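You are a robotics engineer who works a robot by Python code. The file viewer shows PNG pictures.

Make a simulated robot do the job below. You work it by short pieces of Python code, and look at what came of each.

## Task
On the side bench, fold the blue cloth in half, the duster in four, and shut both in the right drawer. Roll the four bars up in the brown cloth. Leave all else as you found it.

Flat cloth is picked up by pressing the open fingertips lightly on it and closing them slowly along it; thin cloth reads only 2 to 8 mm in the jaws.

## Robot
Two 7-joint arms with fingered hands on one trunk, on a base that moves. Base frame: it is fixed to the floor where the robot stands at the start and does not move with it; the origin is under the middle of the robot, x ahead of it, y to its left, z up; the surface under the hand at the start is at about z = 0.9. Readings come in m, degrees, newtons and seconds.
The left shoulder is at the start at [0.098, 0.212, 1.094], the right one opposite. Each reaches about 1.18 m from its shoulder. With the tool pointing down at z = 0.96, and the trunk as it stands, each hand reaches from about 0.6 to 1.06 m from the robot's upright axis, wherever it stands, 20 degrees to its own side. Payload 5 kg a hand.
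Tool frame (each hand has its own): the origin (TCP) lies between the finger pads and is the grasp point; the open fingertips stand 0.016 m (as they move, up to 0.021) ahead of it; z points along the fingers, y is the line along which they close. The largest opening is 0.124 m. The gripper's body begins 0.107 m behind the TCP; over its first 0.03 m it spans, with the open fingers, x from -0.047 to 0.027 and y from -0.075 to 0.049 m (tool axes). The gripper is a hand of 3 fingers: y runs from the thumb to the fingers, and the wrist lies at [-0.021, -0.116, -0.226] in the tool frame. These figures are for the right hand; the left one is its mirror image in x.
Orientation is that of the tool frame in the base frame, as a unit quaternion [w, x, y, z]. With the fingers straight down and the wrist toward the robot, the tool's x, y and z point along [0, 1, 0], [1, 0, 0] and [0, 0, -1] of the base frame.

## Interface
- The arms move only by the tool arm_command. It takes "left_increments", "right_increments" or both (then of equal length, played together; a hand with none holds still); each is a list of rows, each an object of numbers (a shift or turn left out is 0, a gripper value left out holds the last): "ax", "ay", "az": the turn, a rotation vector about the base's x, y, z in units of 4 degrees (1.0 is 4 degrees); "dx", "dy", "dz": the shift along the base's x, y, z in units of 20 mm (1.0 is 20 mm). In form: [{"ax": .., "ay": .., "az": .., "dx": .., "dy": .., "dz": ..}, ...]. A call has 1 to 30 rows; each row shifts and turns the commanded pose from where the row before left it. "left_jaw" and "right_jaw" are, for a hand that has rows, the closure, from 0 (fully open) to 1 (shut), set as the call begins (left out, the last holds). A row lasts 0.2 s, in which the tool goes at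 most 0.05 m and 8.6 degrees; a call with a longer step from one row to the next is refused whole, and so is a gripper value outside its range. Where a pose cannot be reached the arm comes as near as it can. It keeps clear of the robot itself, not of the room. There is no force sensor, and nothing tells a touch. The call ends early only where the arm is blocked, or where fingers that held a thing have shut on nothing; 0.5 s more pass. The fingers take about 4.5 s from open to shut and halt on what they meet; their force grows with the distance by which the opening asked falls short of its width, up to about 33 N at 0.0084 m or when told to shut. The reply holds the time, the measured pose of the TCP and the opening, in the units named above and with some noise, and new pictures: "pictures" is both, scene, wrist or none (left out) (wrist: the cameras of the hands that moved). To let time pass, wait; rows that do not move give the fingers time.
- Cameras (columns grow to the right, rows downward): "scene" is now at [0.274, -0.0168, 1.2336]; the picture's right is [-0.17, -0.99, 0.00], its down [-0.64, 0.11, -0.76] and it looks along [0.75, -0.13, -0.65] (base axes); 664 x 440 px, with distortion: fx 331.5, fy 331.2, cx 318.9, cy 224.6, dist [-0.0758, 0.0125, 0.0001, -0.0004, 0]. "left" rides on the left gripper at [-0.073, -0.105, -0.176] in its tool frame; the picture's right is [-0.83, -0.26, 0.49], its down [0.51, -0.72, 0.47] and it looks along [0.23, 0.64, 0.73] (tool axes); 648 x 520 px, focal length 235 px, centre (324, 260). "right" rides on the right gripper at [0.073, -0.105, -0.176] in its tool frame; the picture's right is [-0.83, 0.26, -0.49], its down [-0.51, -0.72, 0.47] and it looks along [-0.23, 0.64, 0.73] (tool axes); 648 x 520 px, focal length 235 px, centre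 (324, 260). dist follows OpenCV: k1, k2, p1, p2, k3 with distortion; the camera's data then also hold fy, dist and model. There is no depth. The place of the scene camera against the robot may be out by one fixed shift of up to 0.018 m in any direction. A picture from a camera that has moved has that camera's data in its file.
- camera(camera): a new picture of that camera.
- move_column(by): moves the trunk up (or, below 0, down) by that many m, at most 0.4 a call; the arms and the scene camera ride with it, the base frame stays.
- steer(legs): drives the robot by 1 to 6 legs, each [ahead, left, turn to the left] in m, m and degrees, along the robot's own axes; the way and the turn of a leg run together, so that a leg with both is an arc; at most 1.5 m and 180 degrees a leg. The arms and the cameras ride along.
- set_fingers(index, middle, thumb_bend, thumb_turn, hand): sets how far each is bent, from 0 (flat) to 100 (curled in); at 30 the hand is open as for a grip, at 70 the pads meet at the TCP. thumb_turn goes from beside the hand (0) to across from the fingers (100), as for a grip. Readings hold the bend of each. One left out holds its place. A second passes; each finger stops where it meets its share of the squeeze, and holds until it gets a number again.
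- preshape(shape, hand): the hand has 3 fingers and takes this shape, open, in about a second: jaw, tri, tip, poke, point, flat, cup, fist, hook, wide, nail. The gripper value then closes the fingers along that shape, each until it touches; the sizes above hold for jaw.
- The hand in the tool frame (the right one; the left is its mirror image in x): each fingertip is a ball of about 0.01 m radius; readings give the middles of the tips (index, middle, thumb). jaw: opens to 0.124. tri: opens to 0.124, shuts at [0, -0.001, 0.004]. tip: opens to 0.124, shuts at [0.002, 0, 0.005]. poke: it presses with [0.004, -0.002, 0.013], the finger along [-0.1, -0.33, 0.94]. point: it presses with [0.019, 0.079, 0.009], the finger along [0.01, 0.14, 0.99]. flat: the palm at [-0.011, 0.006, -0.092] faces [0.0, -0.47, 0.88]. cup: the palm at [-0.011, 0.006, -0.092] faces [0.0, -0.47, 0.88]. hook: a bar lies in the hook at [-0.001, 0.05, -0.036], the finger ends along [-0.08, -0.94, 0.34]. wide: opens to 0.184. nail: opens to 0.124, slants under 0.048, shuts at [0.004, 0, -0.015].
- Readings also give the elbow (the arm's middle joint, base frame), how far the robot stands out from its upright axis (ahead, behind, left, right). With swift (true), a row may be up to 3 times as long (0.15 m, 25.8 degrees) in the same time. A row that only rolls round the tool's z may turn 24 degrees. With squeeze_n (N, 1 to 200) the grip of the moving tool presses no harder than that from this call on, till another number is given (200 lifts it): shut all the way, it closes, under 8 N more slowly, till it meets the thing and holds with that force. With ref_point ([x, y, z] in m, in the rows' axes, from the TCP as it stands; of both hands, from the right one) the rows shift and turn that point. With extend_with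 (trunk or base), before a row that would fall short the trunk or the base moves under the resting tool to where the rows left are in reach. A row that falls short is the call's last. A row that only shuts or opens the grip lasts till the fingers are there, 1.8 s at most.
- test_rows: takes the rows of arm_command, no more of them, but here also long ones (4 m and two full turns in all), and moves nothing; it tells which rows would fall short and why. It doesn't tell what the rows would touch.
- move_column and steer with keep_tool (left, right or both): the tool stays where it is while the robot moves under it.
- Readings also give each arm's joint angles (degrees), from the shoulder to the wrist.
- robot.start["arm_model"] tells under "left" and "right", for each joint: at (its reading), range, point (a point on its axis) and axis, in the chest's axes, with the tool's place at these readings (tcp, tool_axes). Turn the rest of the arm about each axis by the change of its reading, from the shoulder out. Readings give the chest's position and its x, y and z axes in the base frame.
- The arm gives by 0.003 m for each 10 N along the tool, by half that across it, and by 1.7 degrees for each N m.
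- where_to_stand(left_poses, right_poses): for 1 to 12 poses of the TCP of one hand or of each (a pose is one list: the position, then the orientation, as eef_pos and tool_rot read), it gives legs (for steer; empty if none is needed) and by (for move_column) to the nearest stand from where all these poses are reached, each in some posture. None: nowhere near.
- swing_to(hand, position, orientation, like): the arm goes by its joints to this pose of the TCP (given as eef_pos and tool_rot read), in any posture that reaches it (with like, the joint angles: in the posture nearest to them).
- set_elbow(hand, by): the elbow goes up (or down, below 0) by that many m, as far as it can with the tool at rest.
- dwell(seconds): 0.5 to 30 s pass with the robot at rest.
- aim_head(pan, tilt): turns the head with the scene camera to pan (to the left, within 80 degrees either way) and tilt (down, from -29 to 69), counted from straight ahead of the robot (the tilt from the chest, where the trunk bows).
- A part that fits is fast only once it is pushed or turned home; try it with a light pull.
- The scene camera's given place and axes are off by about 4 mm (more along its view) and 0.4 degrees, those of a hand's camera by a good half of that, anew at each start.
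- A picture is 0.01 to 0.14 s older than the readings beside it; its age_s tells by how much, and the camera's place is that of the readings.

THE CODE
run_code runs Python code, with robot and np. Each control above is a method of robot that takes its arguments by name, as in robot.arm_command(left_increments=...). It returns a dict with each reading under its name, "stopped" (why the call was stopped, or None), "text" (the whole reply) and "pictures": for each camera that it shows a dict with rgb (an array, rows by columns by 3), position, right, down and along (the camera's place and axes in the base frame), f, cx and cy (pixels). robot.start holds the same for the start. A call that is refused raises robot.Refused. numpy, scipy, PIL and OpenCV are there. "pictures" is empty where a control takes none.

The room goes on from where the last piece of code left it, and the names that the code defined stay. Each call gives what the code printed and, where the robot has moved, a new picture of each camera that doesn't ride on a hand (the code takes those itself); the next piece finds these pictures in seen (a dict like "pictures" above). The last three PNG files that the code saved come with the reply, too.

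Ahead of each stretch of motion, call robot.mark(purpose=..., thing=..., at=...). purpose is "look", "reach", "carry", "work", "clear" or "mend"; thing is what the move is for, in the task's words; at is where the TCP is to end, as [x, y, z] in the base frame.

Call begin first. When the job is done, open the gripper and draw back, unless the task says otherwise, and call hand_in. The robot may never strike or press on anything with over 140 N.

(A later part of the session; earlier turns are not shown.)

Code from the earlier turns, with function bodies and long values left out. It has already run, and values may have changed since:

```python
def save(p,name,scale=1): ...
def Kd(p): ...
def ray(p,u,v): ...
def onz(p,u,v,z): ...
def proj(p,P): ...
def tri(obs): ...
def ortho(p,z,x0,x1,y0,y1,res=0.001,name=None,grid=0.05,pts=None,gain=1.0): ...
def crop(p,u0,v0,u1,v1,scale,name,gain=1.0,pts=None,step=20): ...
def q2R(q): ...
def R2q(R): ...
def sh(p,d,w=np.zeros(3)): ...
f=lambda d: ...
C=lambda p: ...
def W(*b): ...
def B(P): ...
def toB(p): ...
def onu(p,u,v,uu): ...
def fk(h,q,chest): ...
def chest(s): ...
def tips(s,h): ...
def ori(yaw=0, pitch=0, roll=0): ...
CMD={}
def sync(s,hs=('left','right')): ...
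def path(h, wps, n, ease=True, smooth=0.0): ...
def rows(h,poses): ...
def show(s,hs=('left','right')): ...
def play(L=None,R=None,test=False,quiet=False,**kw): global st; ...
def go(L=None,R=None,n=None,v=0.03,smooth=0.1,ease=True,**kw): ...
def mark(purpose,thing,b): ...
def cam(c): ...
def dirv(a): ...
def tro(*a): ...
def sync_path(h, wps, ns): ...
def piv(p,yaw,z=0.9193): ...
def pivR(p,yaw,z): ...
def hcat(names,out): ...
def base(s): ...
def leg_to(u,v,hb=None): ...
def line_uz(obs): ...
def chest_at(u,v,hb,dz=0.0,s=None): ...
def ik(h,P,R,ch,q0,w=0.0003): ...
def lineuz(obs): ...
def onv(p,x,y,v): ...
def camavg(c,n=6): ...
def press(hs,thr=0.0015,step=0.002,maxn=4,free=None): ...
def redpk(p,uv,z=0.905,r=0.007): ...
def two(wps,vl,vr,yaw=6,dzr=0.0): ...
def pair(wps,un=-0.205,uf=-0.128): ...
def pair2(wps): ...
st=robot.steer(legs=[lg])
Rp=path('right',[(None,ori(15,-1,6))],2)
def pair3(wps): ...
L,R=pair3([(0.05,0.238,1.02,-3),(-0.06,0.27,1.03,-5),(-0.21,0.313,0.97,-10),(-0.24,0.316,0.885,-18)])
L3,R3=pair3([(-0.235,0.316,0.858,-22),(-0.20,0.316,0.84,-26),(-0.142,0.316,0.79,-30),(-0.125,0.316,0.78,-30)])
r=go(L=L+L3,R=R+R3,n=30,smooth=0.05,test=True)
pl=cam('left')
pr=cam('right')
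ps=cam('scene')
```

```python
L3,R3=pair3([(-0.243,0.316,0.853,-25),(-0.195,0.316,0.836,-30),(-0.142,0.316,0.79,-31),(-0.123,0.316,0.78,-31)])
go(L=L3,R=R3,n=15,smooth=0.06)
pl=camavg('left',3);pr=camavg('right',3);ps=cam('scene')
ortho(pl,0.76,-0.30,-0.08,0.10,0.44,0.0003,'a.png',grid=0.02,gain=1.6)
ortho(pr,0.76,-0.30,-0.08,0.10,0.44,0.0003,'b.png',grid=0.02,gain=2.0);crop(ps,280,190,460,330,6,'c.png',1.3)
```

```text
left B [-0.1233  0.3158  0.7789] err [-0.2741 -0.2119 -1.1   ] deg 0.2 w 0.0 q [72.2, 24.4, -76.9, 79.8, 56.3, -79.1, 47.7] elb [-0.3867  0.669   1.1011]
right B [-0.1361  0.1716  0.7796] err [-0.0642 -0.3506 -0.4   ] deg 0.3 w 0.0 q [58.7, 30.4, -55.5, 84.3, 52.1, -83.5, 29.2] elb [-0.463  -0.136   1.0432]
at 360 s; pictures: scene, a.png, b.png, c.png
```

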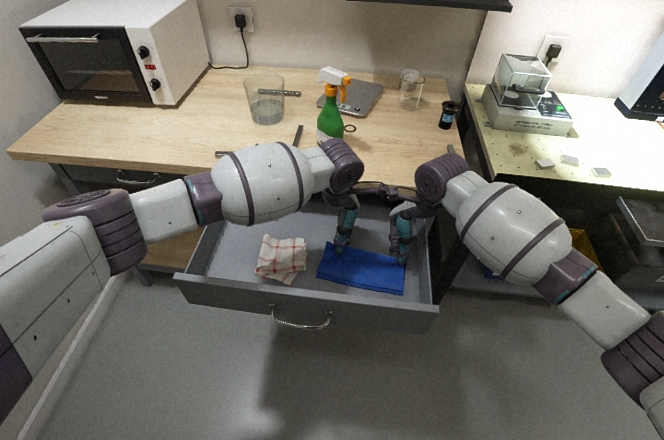

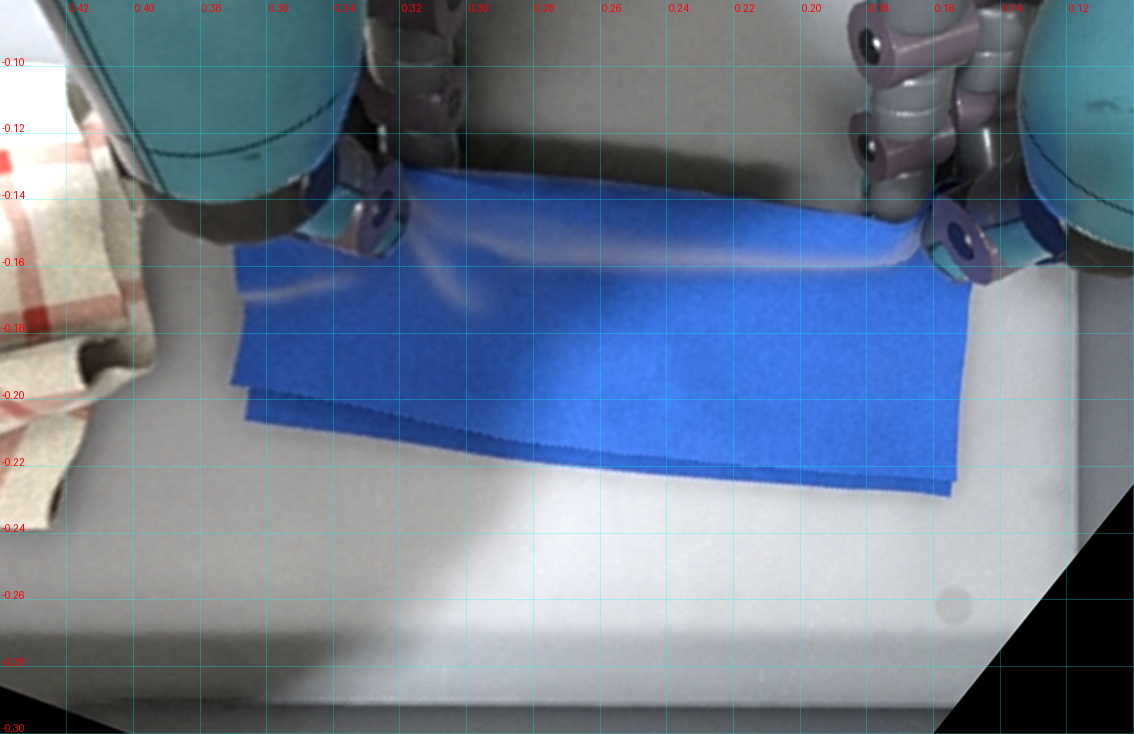

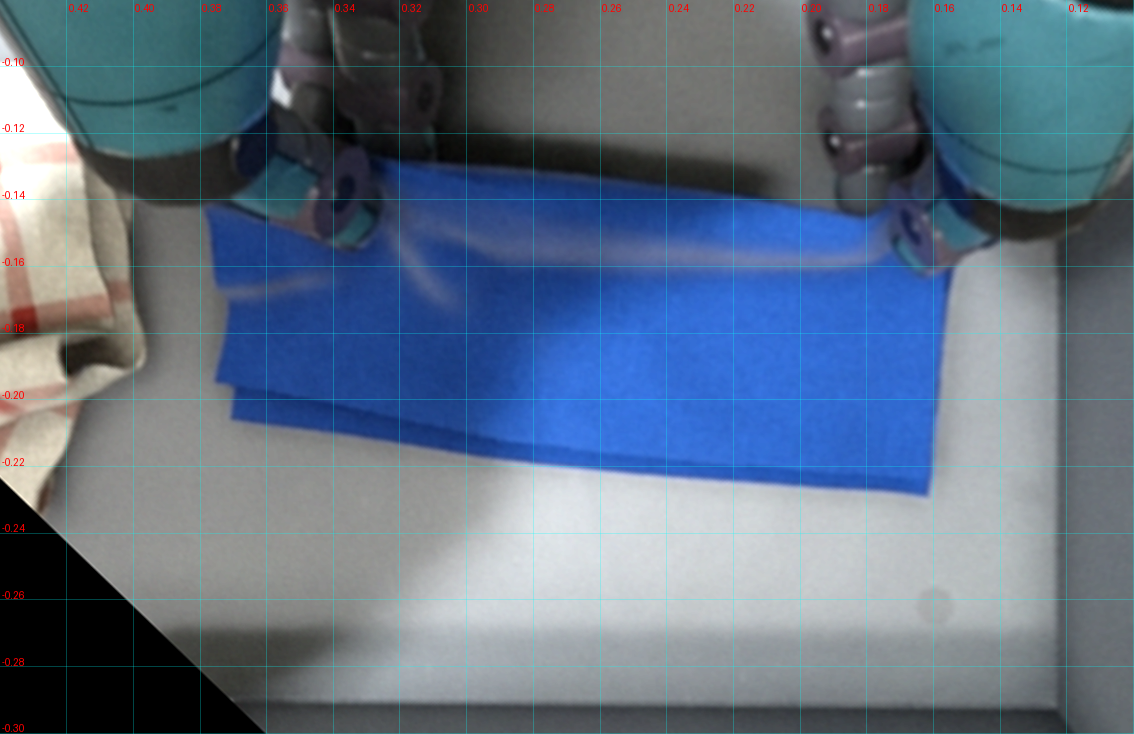

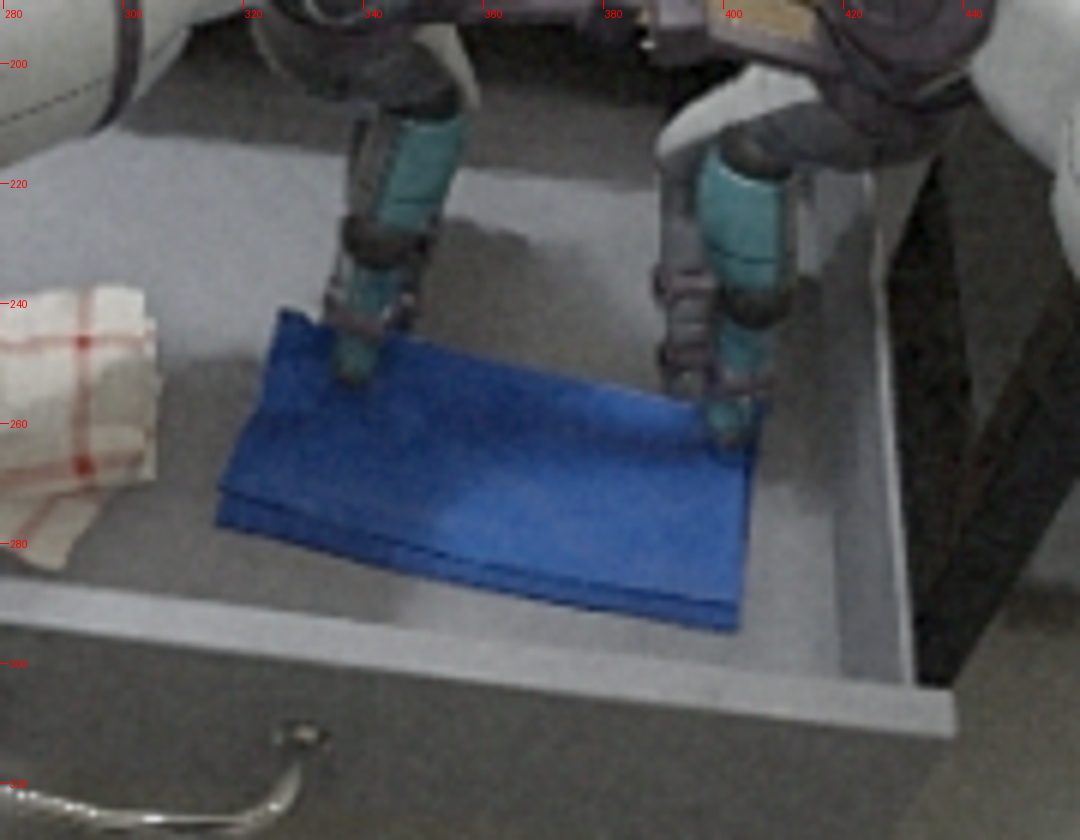

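```python
mark('clear','blue cloth',(-0.2,0.25,0.97))
L4,R4=pair3([(-0.122,0.316,0.784,-28)])
go(L=L4,R=R4,n=3,left_jaw=0.8,right_jaw=0.8,quiet=True)
L=[((-0.115,0.316,0.82),ori(-7,-18)),((-0.14,0.33,0.90),ori(-7,-5)),((-0.22,0.39,0.965),ori(-5,12))]
R=[((-0.128,0.172,0.82),ori(15,-18,6)),((-0.145,0.17,0.90),ori(15,-5,4)),((-0.16,0.13,1.0),ori(15,5,0))]
go(L=L,R=R,n=13,smooth=0.15)
pl=camavg('left',3);pr=camavg('right',3);ps=camavg('scene',2)
ortho(pr,0.76,-0.30,-0.06,0.10,0.58,0.0004,'b.png',grid=0.02,gain=1.6);crop(ps,180,180,460,330,4,'c.png',1.3)
ortho(pl,0.76,-0.30,-0.06,0.10,0.58,0.0004,'a.png',grid=0.02,gain=1.2)
wp=[((-0.33,0.45,0.95),ori(-3,38)),((-0.40,0.50,0.88),ori(0,58)),((-0.37,0.515,0.785),ori(0,73))]
go(L=wp+[((0.033,0.515,0.778),ori(0,76))],n=30,smooth=0.05,test=True)
```

```text
left B [-0.2203  0.3896  0.9648] err [-0.3061 -0.4315 -0.2   ] deg 0.3 w 0.0244 q [68.4, 50.7, -75.9, 132.8, 15.7, -80.0, 75.9] elb [-0.4977  0.852   1.1479]
right B [-0.1595  0.1294  1.    ] err [ 0.5464 -0.6329  0.    ] deg 0.1 w 0.0266 q [54.2, 49.4, -45.0, 123.4, 36.8, -75.2, 41.4] elb [-0.5441 -0.2663  1.098 ]
every row is in reach
left fingertips at the last pose, as now bent (base frame): [[0.57, 0.054, 0.798], [0.574, 0.079, 0.798], [0.56, 0.065, 0.755]]
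at 365 s; pictures: scene, b.png, c.png, a.png
```

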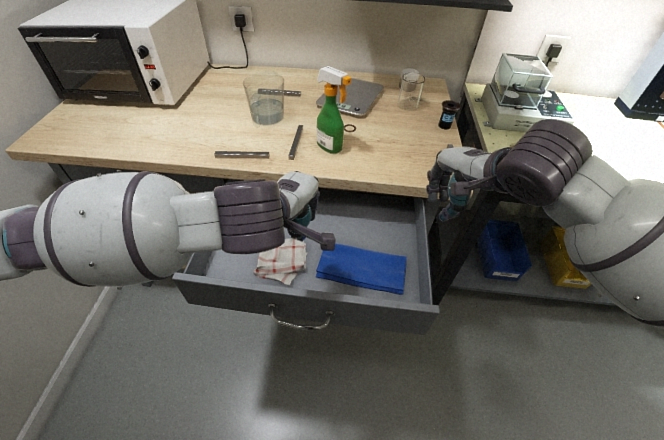

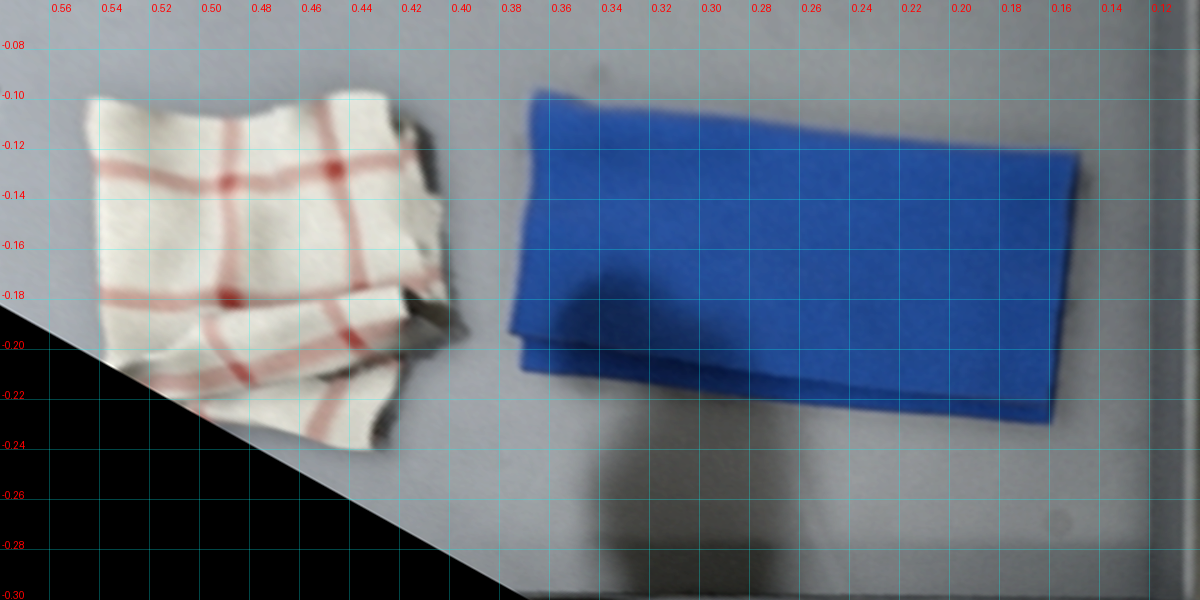

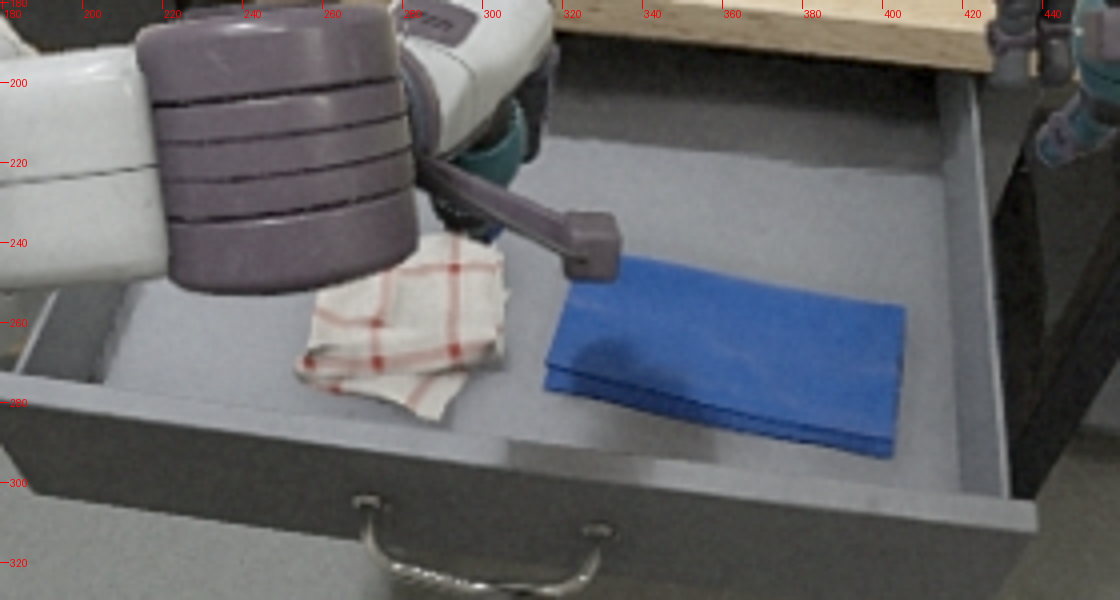

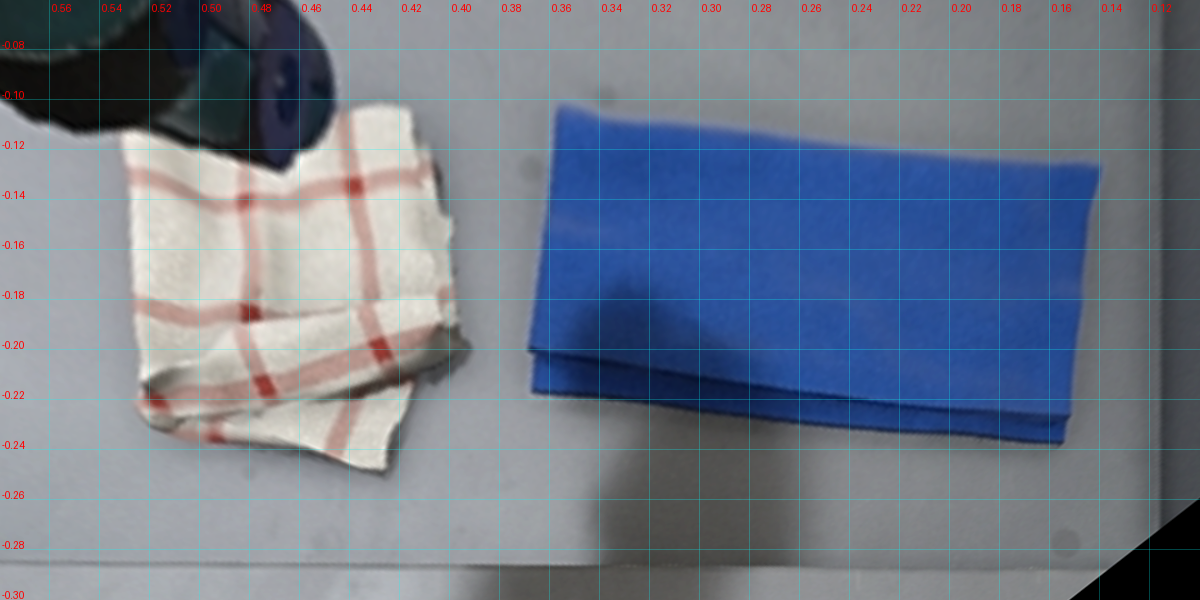

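```python
ps=camavg('scene',8);pl=camavg('left',4);pr=camavg('right',6)
def trip(l,r):
    a_=redpk(pl,l,0.76,0.006);b_=redpk(pr,r,0.76,0.006);return tri([(pl,*a_),(pr,*b_)])[0]
for l,r in (((-0.200,0.427),(-0.195,0.439)),((-0.215,0.474),(-0.209,0.483)),((-0.135,0.439),(-0.128,0.446)),((-0.141,0.481),(-0.134,0.489)),((-0.186,0.48),(-0.18,0.489))):
    print(trip(l,r).round(4))
print('floor corner',tri([(pl,*proj(pl,(-0.249,0.427,0.76))),(pr,*proj(pr,(-0.240,0.433,0.76)))]))
print('blue corner',tri([(pl,*proj(pl,(-0.217,0.367,0.76))),(pr,*proj(pr,(-0.208,0.372,0.76)))]))
c=proj(pr,(-0.17,0.46,0.77)).astype(int);crop(pr,max(0,c[0]-45),max(0,c[1]-45),c[0]+45,c[1]+45,11,'a.png',1.4,step=10)
c=proj(pl,(-0.17,0.46,0.77)).astype(int);crop(pl,c[0]-55,c[1]-55,c[0]+55,c[1]+55,9,'b.png',1.0,step=10)
```

```text
[-0.2028  0.4259  0.7755]
[-0.2145  0.4728  0.7695]
[-0.1336  0.4392  0.7653]
[-0.1372  0.4839  0.7617]
[-0.1848  0.4796  0.7667]
floor corner (array([-0.2443,  0.4295,  0.7602]), [0.0049, 0.0049])
blue corner (array([-0.2122,  0.3692,  0.7596]), [0.0047, 0.0047])
at 365 s; pictures: a.png, b.png
```

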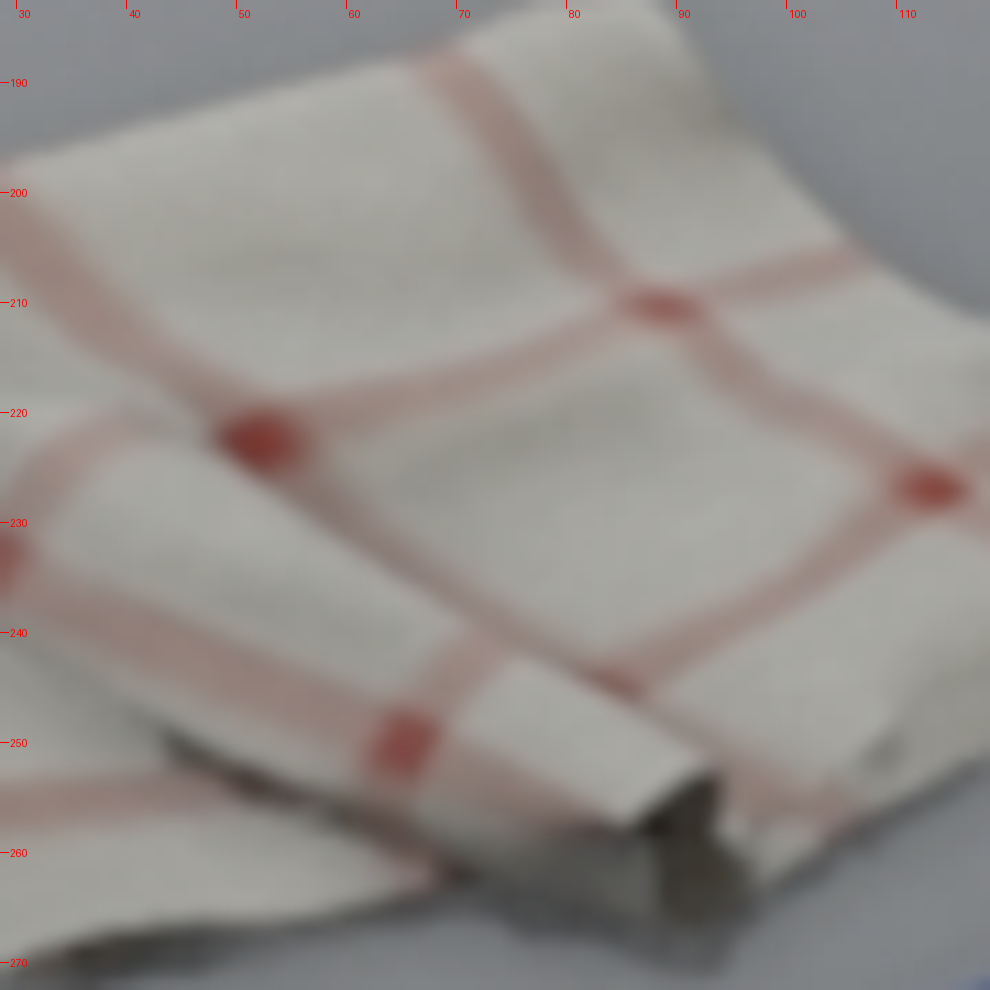

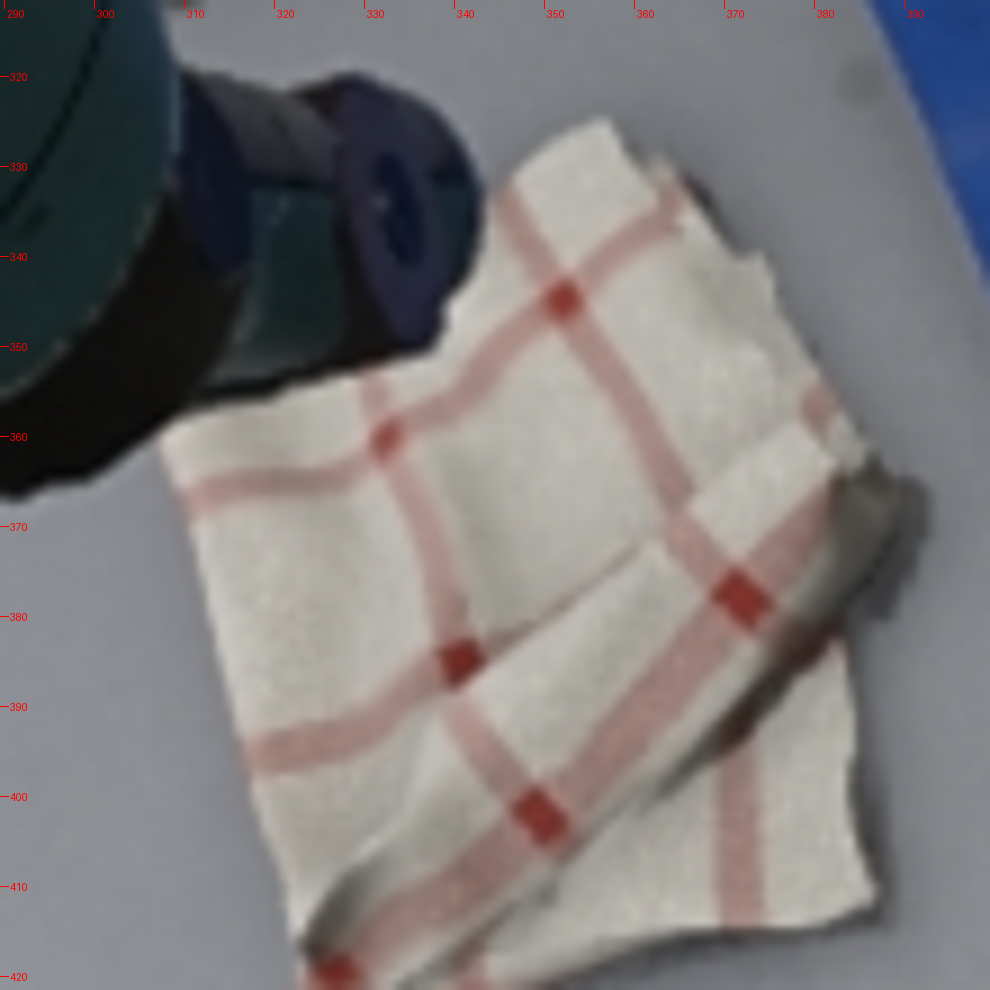

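```python
mark('work','duster',(-0.218,0.432,0.785))
go(L=[((-0.17,0.42,0.87),ori(-8,-2)),((-0.155,0.425,0.80),ori(-12,-8))],n=10,smooth=0.2,left_jaw=1.0)
go(L=[((-0.16,0.425,0.789),None),((-0.19,0.429,0.787),None),((-0.218,0.434,0.783),None),((-0.224,0.435,0.80),None),((-0.225,0.44,0.89),ori(-8,2))],n=14,smooth=0.05)
pl=camavg('left',3);pr=camavg('right',3);ps=camavg('scene',2)
ortho(pr,0.76,-0.30,-0.06,0.34,0.58,0.00025,'b.png',grid=0.02,gain=1.6);crop(ps,220,200,340,310,8,'c.png',1.3)
ortho(pl,0.76,-0.30,-0.06,0.34,0.58,0.00025,'a.png',grid=0.02,gain=1.2)
```

```text
left B [-0.1553  0.4252  0.8   ] err [-0.3264  0.1793  0.    ] deg 0.2 w 0.0 q [67.9, 45.7, -79.3, 105.3, 36.8, -62.4, 55.3] elb [-0.4784  0.8218  1.1269]
left B [-0.2251  0.4399  0.8895] err [-0.1441 -0.1352 -0.5   ] deg 0.2 w 0.0 q [66.0, 55.3, -77.1, 126.0, 24.5, -69.8, 69.0] elb [-0.5295  0.8772  1.1549]
at 370 s; pictures: scene, b.png, c.png, a.png
```

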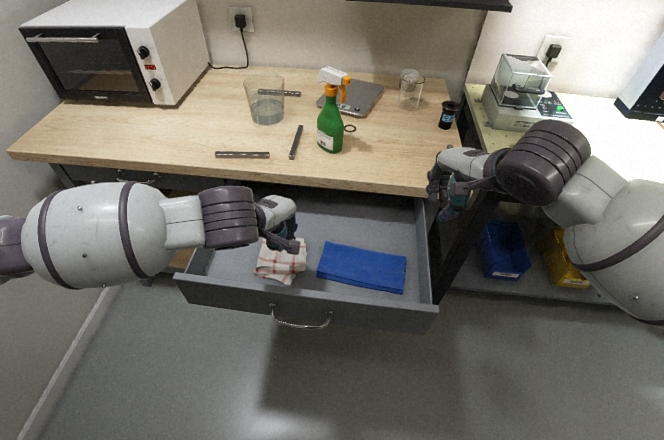

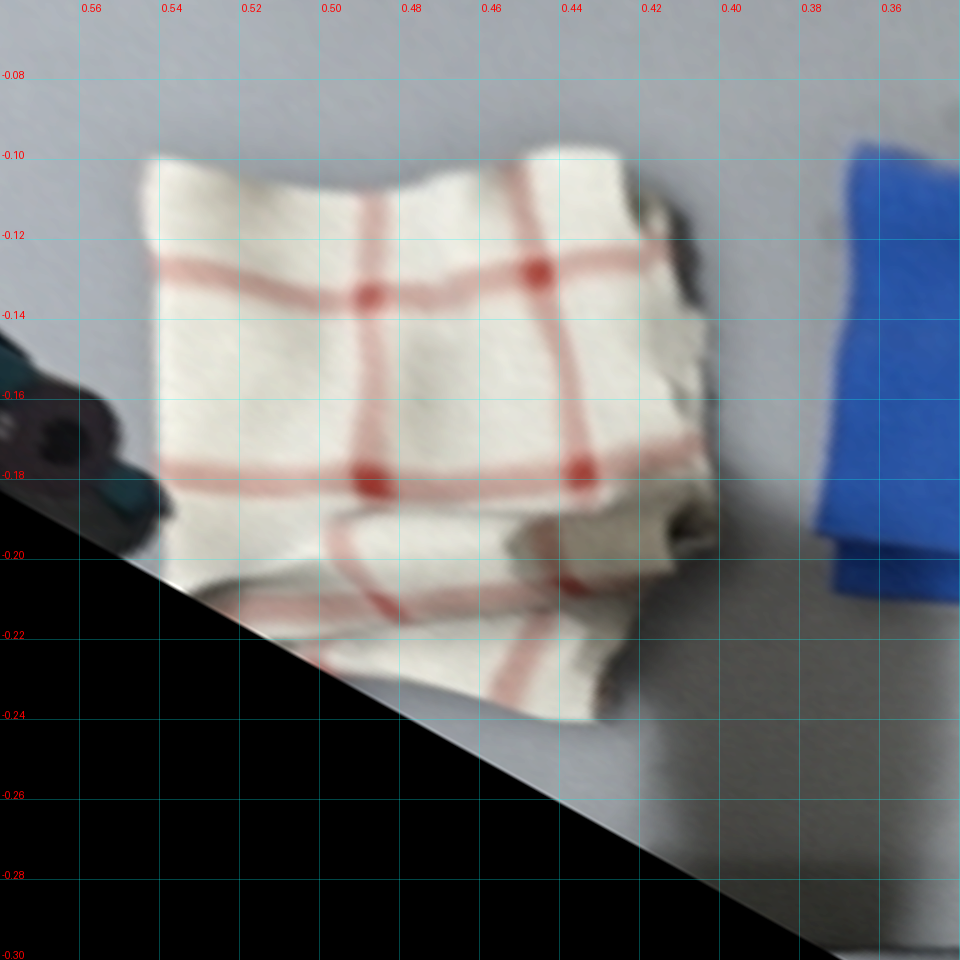

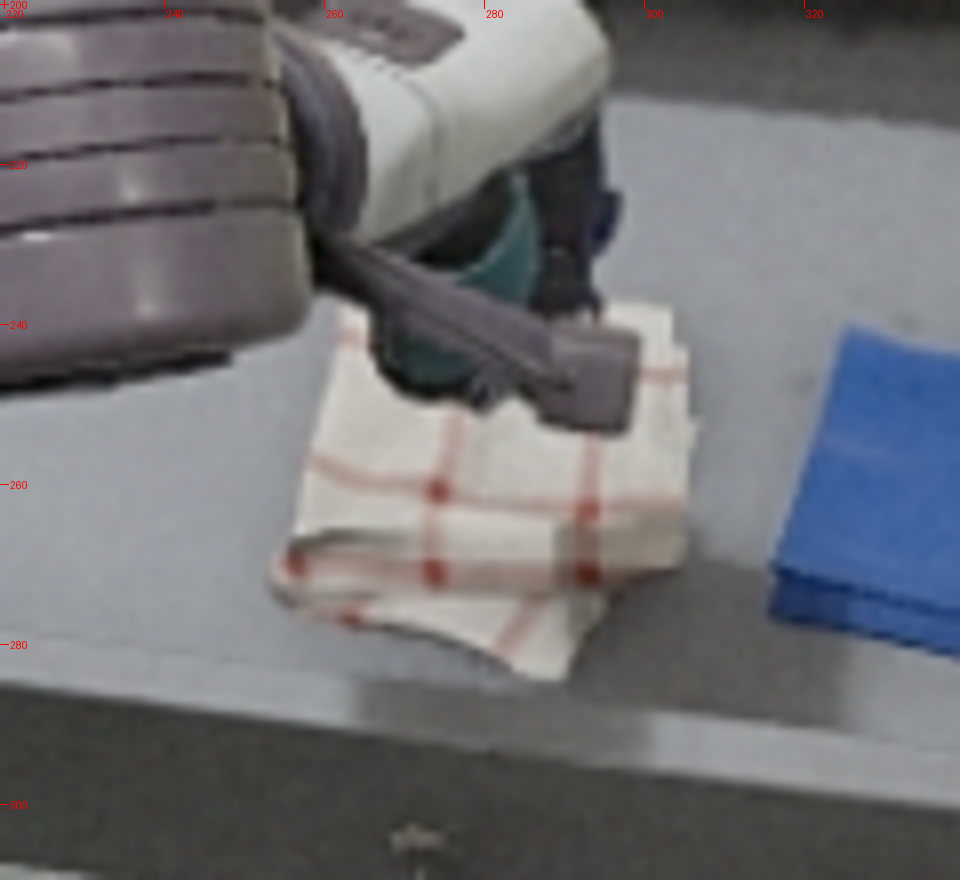

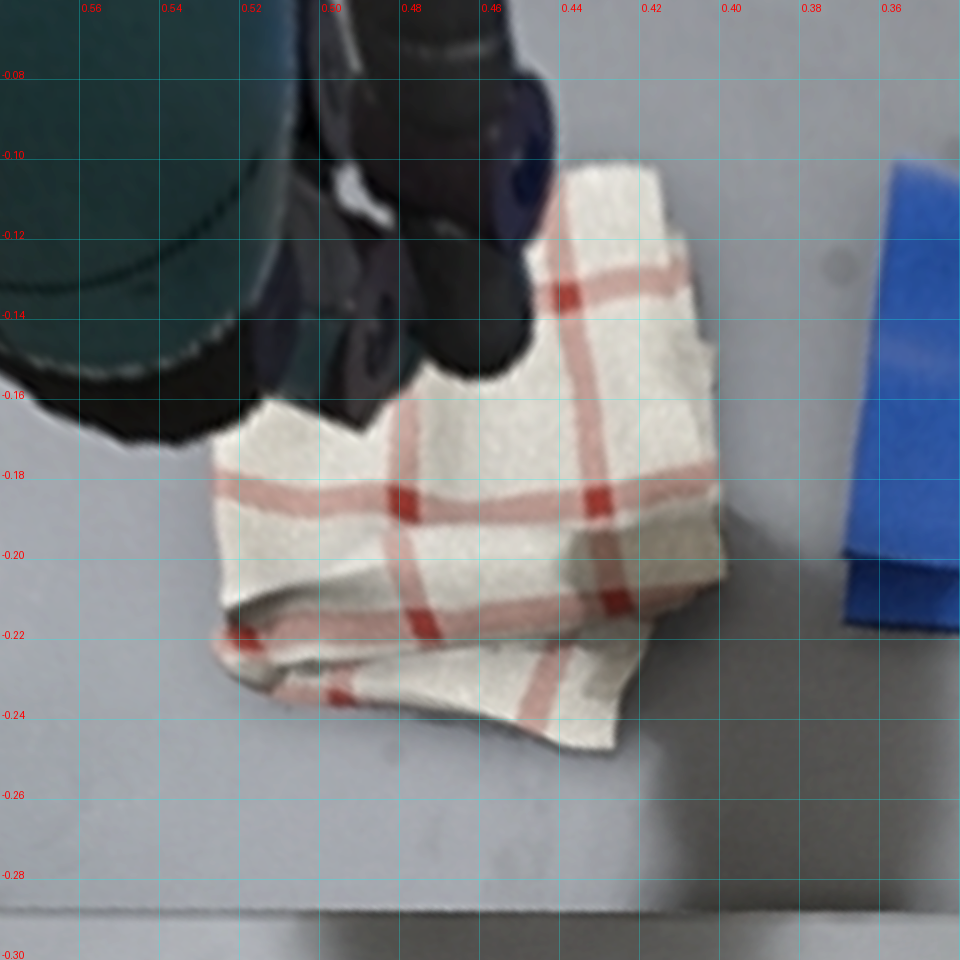

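```python
wp=[((-0.31,0.47,0.935),ori(-3,33)),((-0.395,0.50,0.875),ori(0,57)),((-0.365,0.51,0.785),ori(0,73))]
r=go(L=wp,n=15,smooth=0.12,test=True)
if 'every row is in reach' in r['text']:
    mark('reach','right drawer',(-0.335,0.51,0.78))
    go(L=wp,n=15,smooth=0.12)
    mark('work','right drawer',(0.035,0.51,0.778))
    go(L=[((0.015,0.51,0.778),ori(0,77))],n=22)
ps=cam('scene');crop(ps,150,130,480,300,3.5,'a.png',1.4)
pl=cam('left');save(pl,'b.png',1.6)
```

```text
every row is in reach
left fingertips at the last pose, as now bent (base frame): [[0.171, 0.113, 0.787], [0.177, 0.141, 0.789], [0.168, 0.129, 0.783]]
left B [-0.3651  0.5104  0.7846] err [-0.127   0.3512 -0.4   ] deg 0.2 w 0.0006 q [29.3, 52.1, -89.2, 104.5, -94.8, -93.3, 127.2] elb [-0.69    0.8601  1.0271]
left B [0.0142 0.5102 0.7777] err [-0.808   0.1767 -0.3   ] deg 0.3 w 0.0029 q [52.0, 31.7, -81.5, 62.5, -87.4, -71.9, 147.8] elb [-0.5098  0.7254  1.0001]
at 379 s; pictures: scene, a.png, b.png
```

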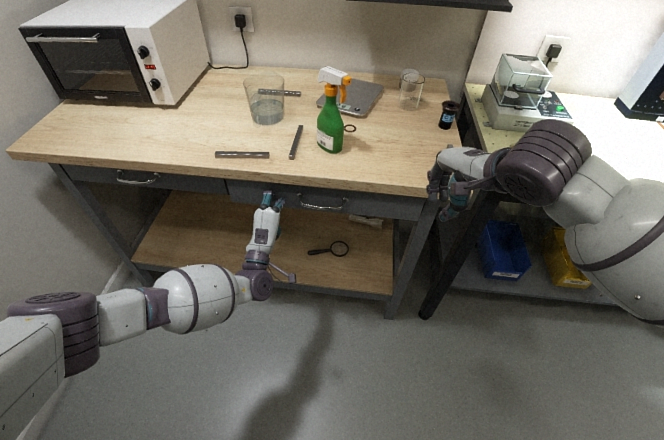

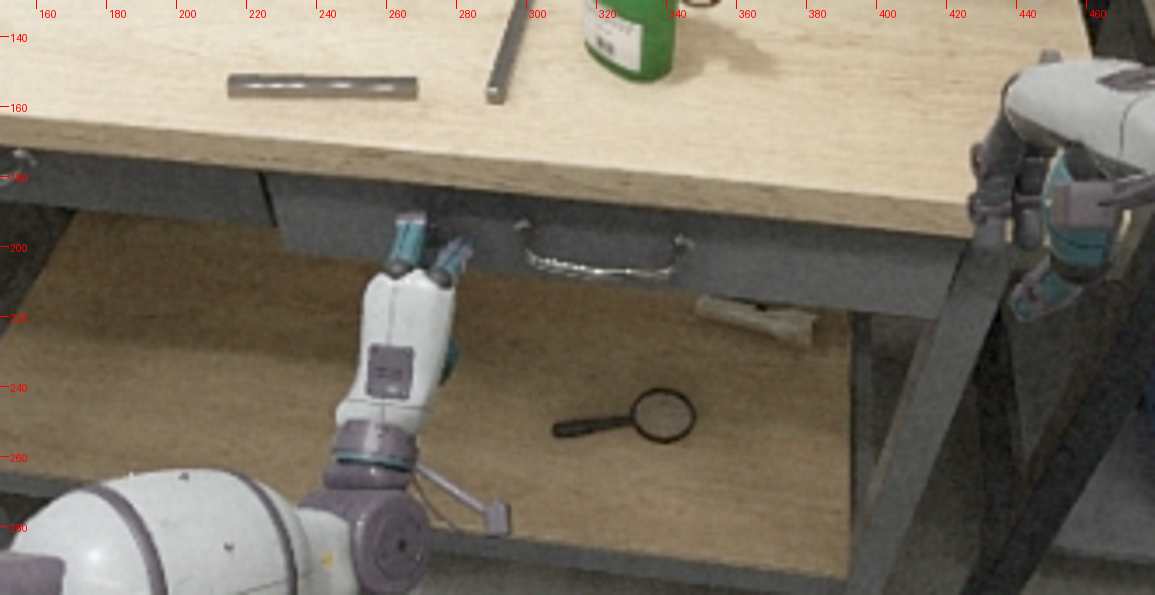

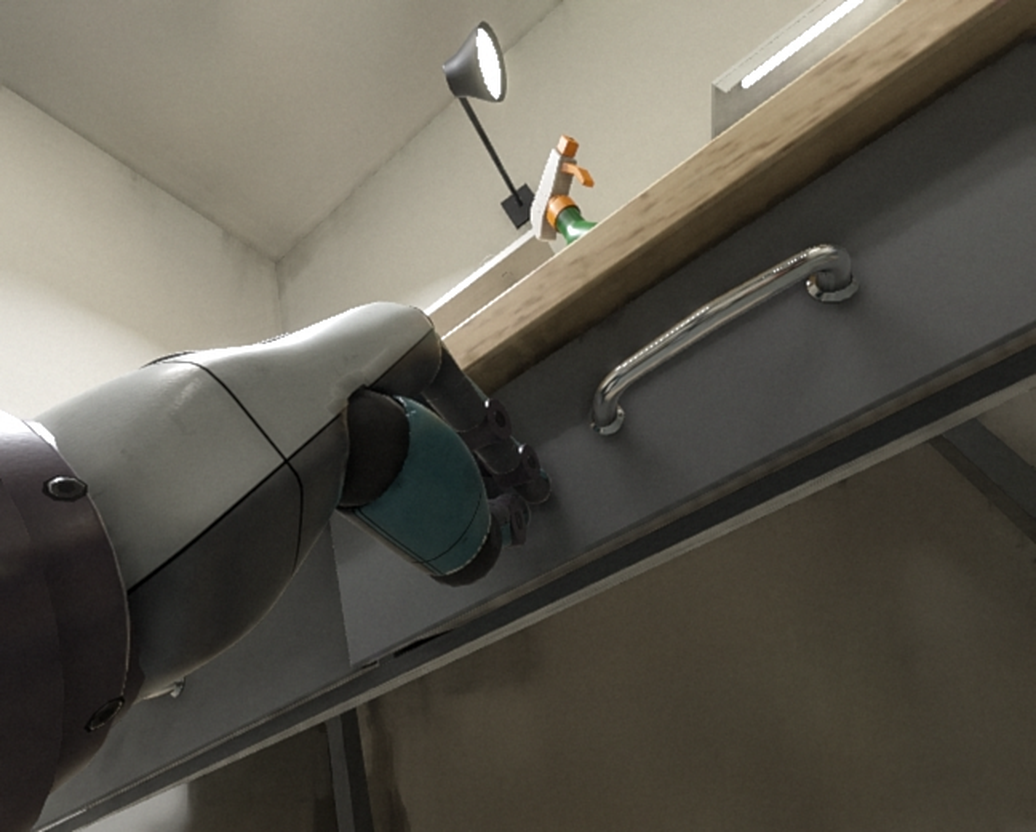

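```python
for u,n in ((0.033,3),(0.039,2),(0.044,1),(0.049,1),(0.054,1)):
    go(L=[((u,0.51,0.778),None)],n=n,ease=False)
    print(B(tips(st,'left')).round(3).tolist())
    if B(st['left_eef_pos'])[0]-u<-0.0035 or st.get('stopped'): break
ps=camavg('scene',3);crop(ps,100,140,440,260,3.5,'a.png',1.6)
pl=cam('left');crop(pl,100,150,600,480,2.4,'b.png',1.8)
```

```text
left B [0.0327 0.5101 0.7781] err [-0.3293  0.0503  0.1   ] deg 0.3 w 0.0022 q [53.7, 30.1, -82.7, 59.0, -86.7, -71.5, 149.5] elb [-0.4965  0.7132  1.003 ]
[[0.04, 0.498, 0.782], [0.039, 0.527, 0.783], [0.031, 0.512, 0.766]]
left B [0.0387 0.5098 0.7775] err [-0.3118 -0.1511 -0.5   ] deg 0.3 w 0.0 q [54.0, 29.5, -82.6, 57.8, -86.8, -71.2, 150.1] elb [-0.494   0.7086  1.0031]
[[0.045, 0.501, 0.782], [0.045, 0.527, 0.782], [0.041, 0.51, 0.766]]
left B [0.0414 0.5106 0.7783] err [-2.6008  0.6107  0.3   ] deg 0.3 w 0.0 q [54.2, 29.2, -82.6, 57.1, -87.0, -71.0, 150.6] elb [-0.4912  0.7059  1.003 ]
[[0.046, 0.502, 0.782], [0.046, 0.526, 0.78], [0.042, 0.512, 0.771]]
left B [0.0425 0.5107 0.7796] err [-6.4995  0.6952  1.6   ] deg 0.6 w 0.0 q [54.3, 29.0, -82.6, 56.6, -87.2, -70.9, 150.9] elb [-0.4909  0.7041  1.0031]
[[0.047, 0.501, 0.782], [0.047, 0.527, 0.783], [0.043, 0.512, 0.769]]
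at 383 s; pictures: scene, a.png, b.png
```

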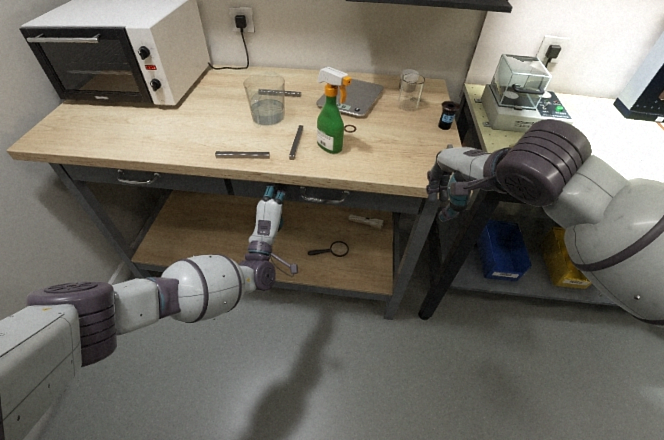

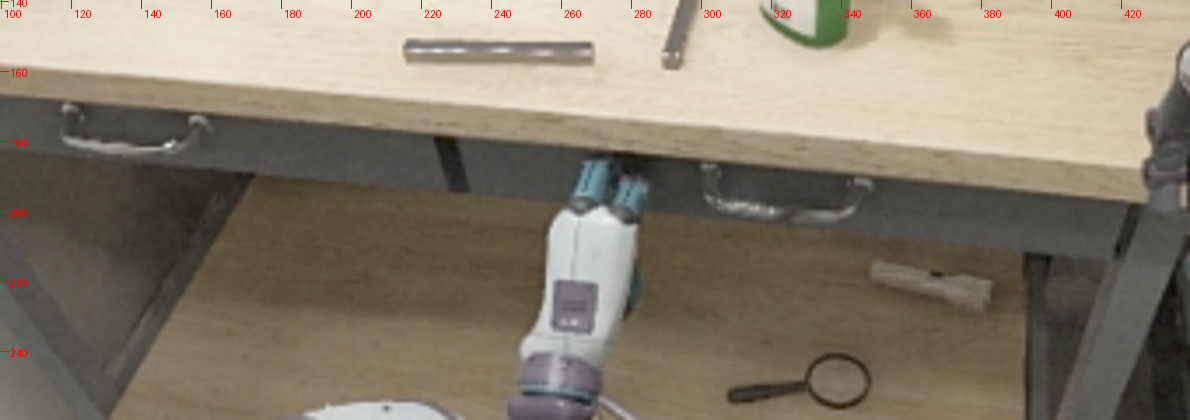

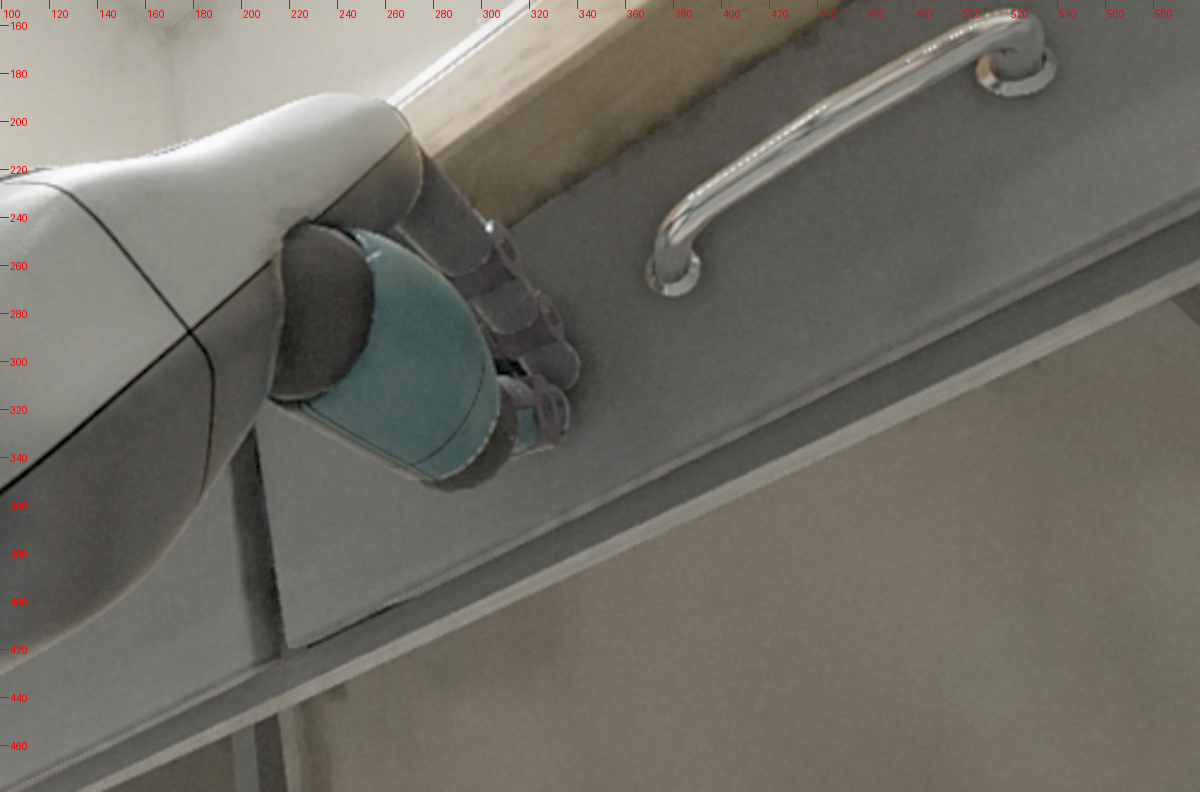

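```python
L=[((-0.08,0.52,0.79),ori(0,72)),((-0.22,0.60,0.92),ori(-10,45)),((-0.27,0.67,1.08),ori(-20,12))]
R=[((-0.15,0.12,1.15),ori(8,8)),((-0.09,0.10,1.33),ori(5,12))]
r=go(L=L,R=R,n=20,smooth=0.15,test=True)
if 'every row is in reach' in r['text']:
    mark('reach','brown cloth',(0.25,0.135,1.33))
    go(L=L,R=R,n=20,smooth=0.15,left_jaw=0.68,right_jaw=0.68)
    p0=cam('scene');crop(p0,100,140,440,260,3.5,'c.png',1.6)
    lg=leg_to(-0.47,0.33,0);print(lg)
    st=robot.steer(legs=[lg]); print(st['stopped'],base(st)); sync(st); show(st)
pr=camavg('right',4);save(pr,'a.png',2)
ortho(pr,1.215,0.36,0.62,0.0,0.38,0.00035,'b.png',grid=0.02,gain=2.0)
```

```text
every row is in reach
left fingertips at the last pose, as now bent (base frame): [[0.288, 0.258, 1.077], [0.301, 0.28, 1.077], [0.282, 0.274, 1.075]]
right fingertips at the last pose, as now bent (base frame): [[0.395, -0.318, 1.33], [0.393, -0.342, 1.33], [0.349, -0.323, 1.322]]
left B [-0.2703  0.6705  1.08  ] err [-0.2522  0.4737  0.    ] deg 0.1 w 0.0407 q [64.2, 97.0, -60.9, 133.1, 59.8, -33.1, 33.8] elb [-0.7746  0.9839  1.371 ]
right B [-0.0907  0.0997  1.3301] err [-0.6573 -0.2972  0.1   ] deg 0.3 w 0.0391 q [84.6, 42.0, -36.8, 115.3, 49.3, -99.2, 42.1] elb [-0.4146 -0.2241  1.235 ]
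[0.3328456700314484, 0.03672340323255653, 0.11999999999999922]
None (np.float64(-0.47356806324980394), np.float64(0.3278589017699988), -0.41999999999999993)
left B [0.0593 0.7063 1.0797] err [0. 0. 0.] deg 0.0 w 0.0407 q [64.1, 96.9, -60.9, 133.1, 59.7, -33.2, 33.9] elb [-0.445   1.0202  1.3708]
right B [0.2391 0.1353 1.3301] err [0. 0. 0.] deg 0.0 w 0.0391 q [84.6, 42.0, -36.8, 115.3, 49.3, -99.1, 42.0] elb [-0.0847 -0.1878  1.235 ]
at 390 s; pictures: scene, c.png, a.png, b.png
```

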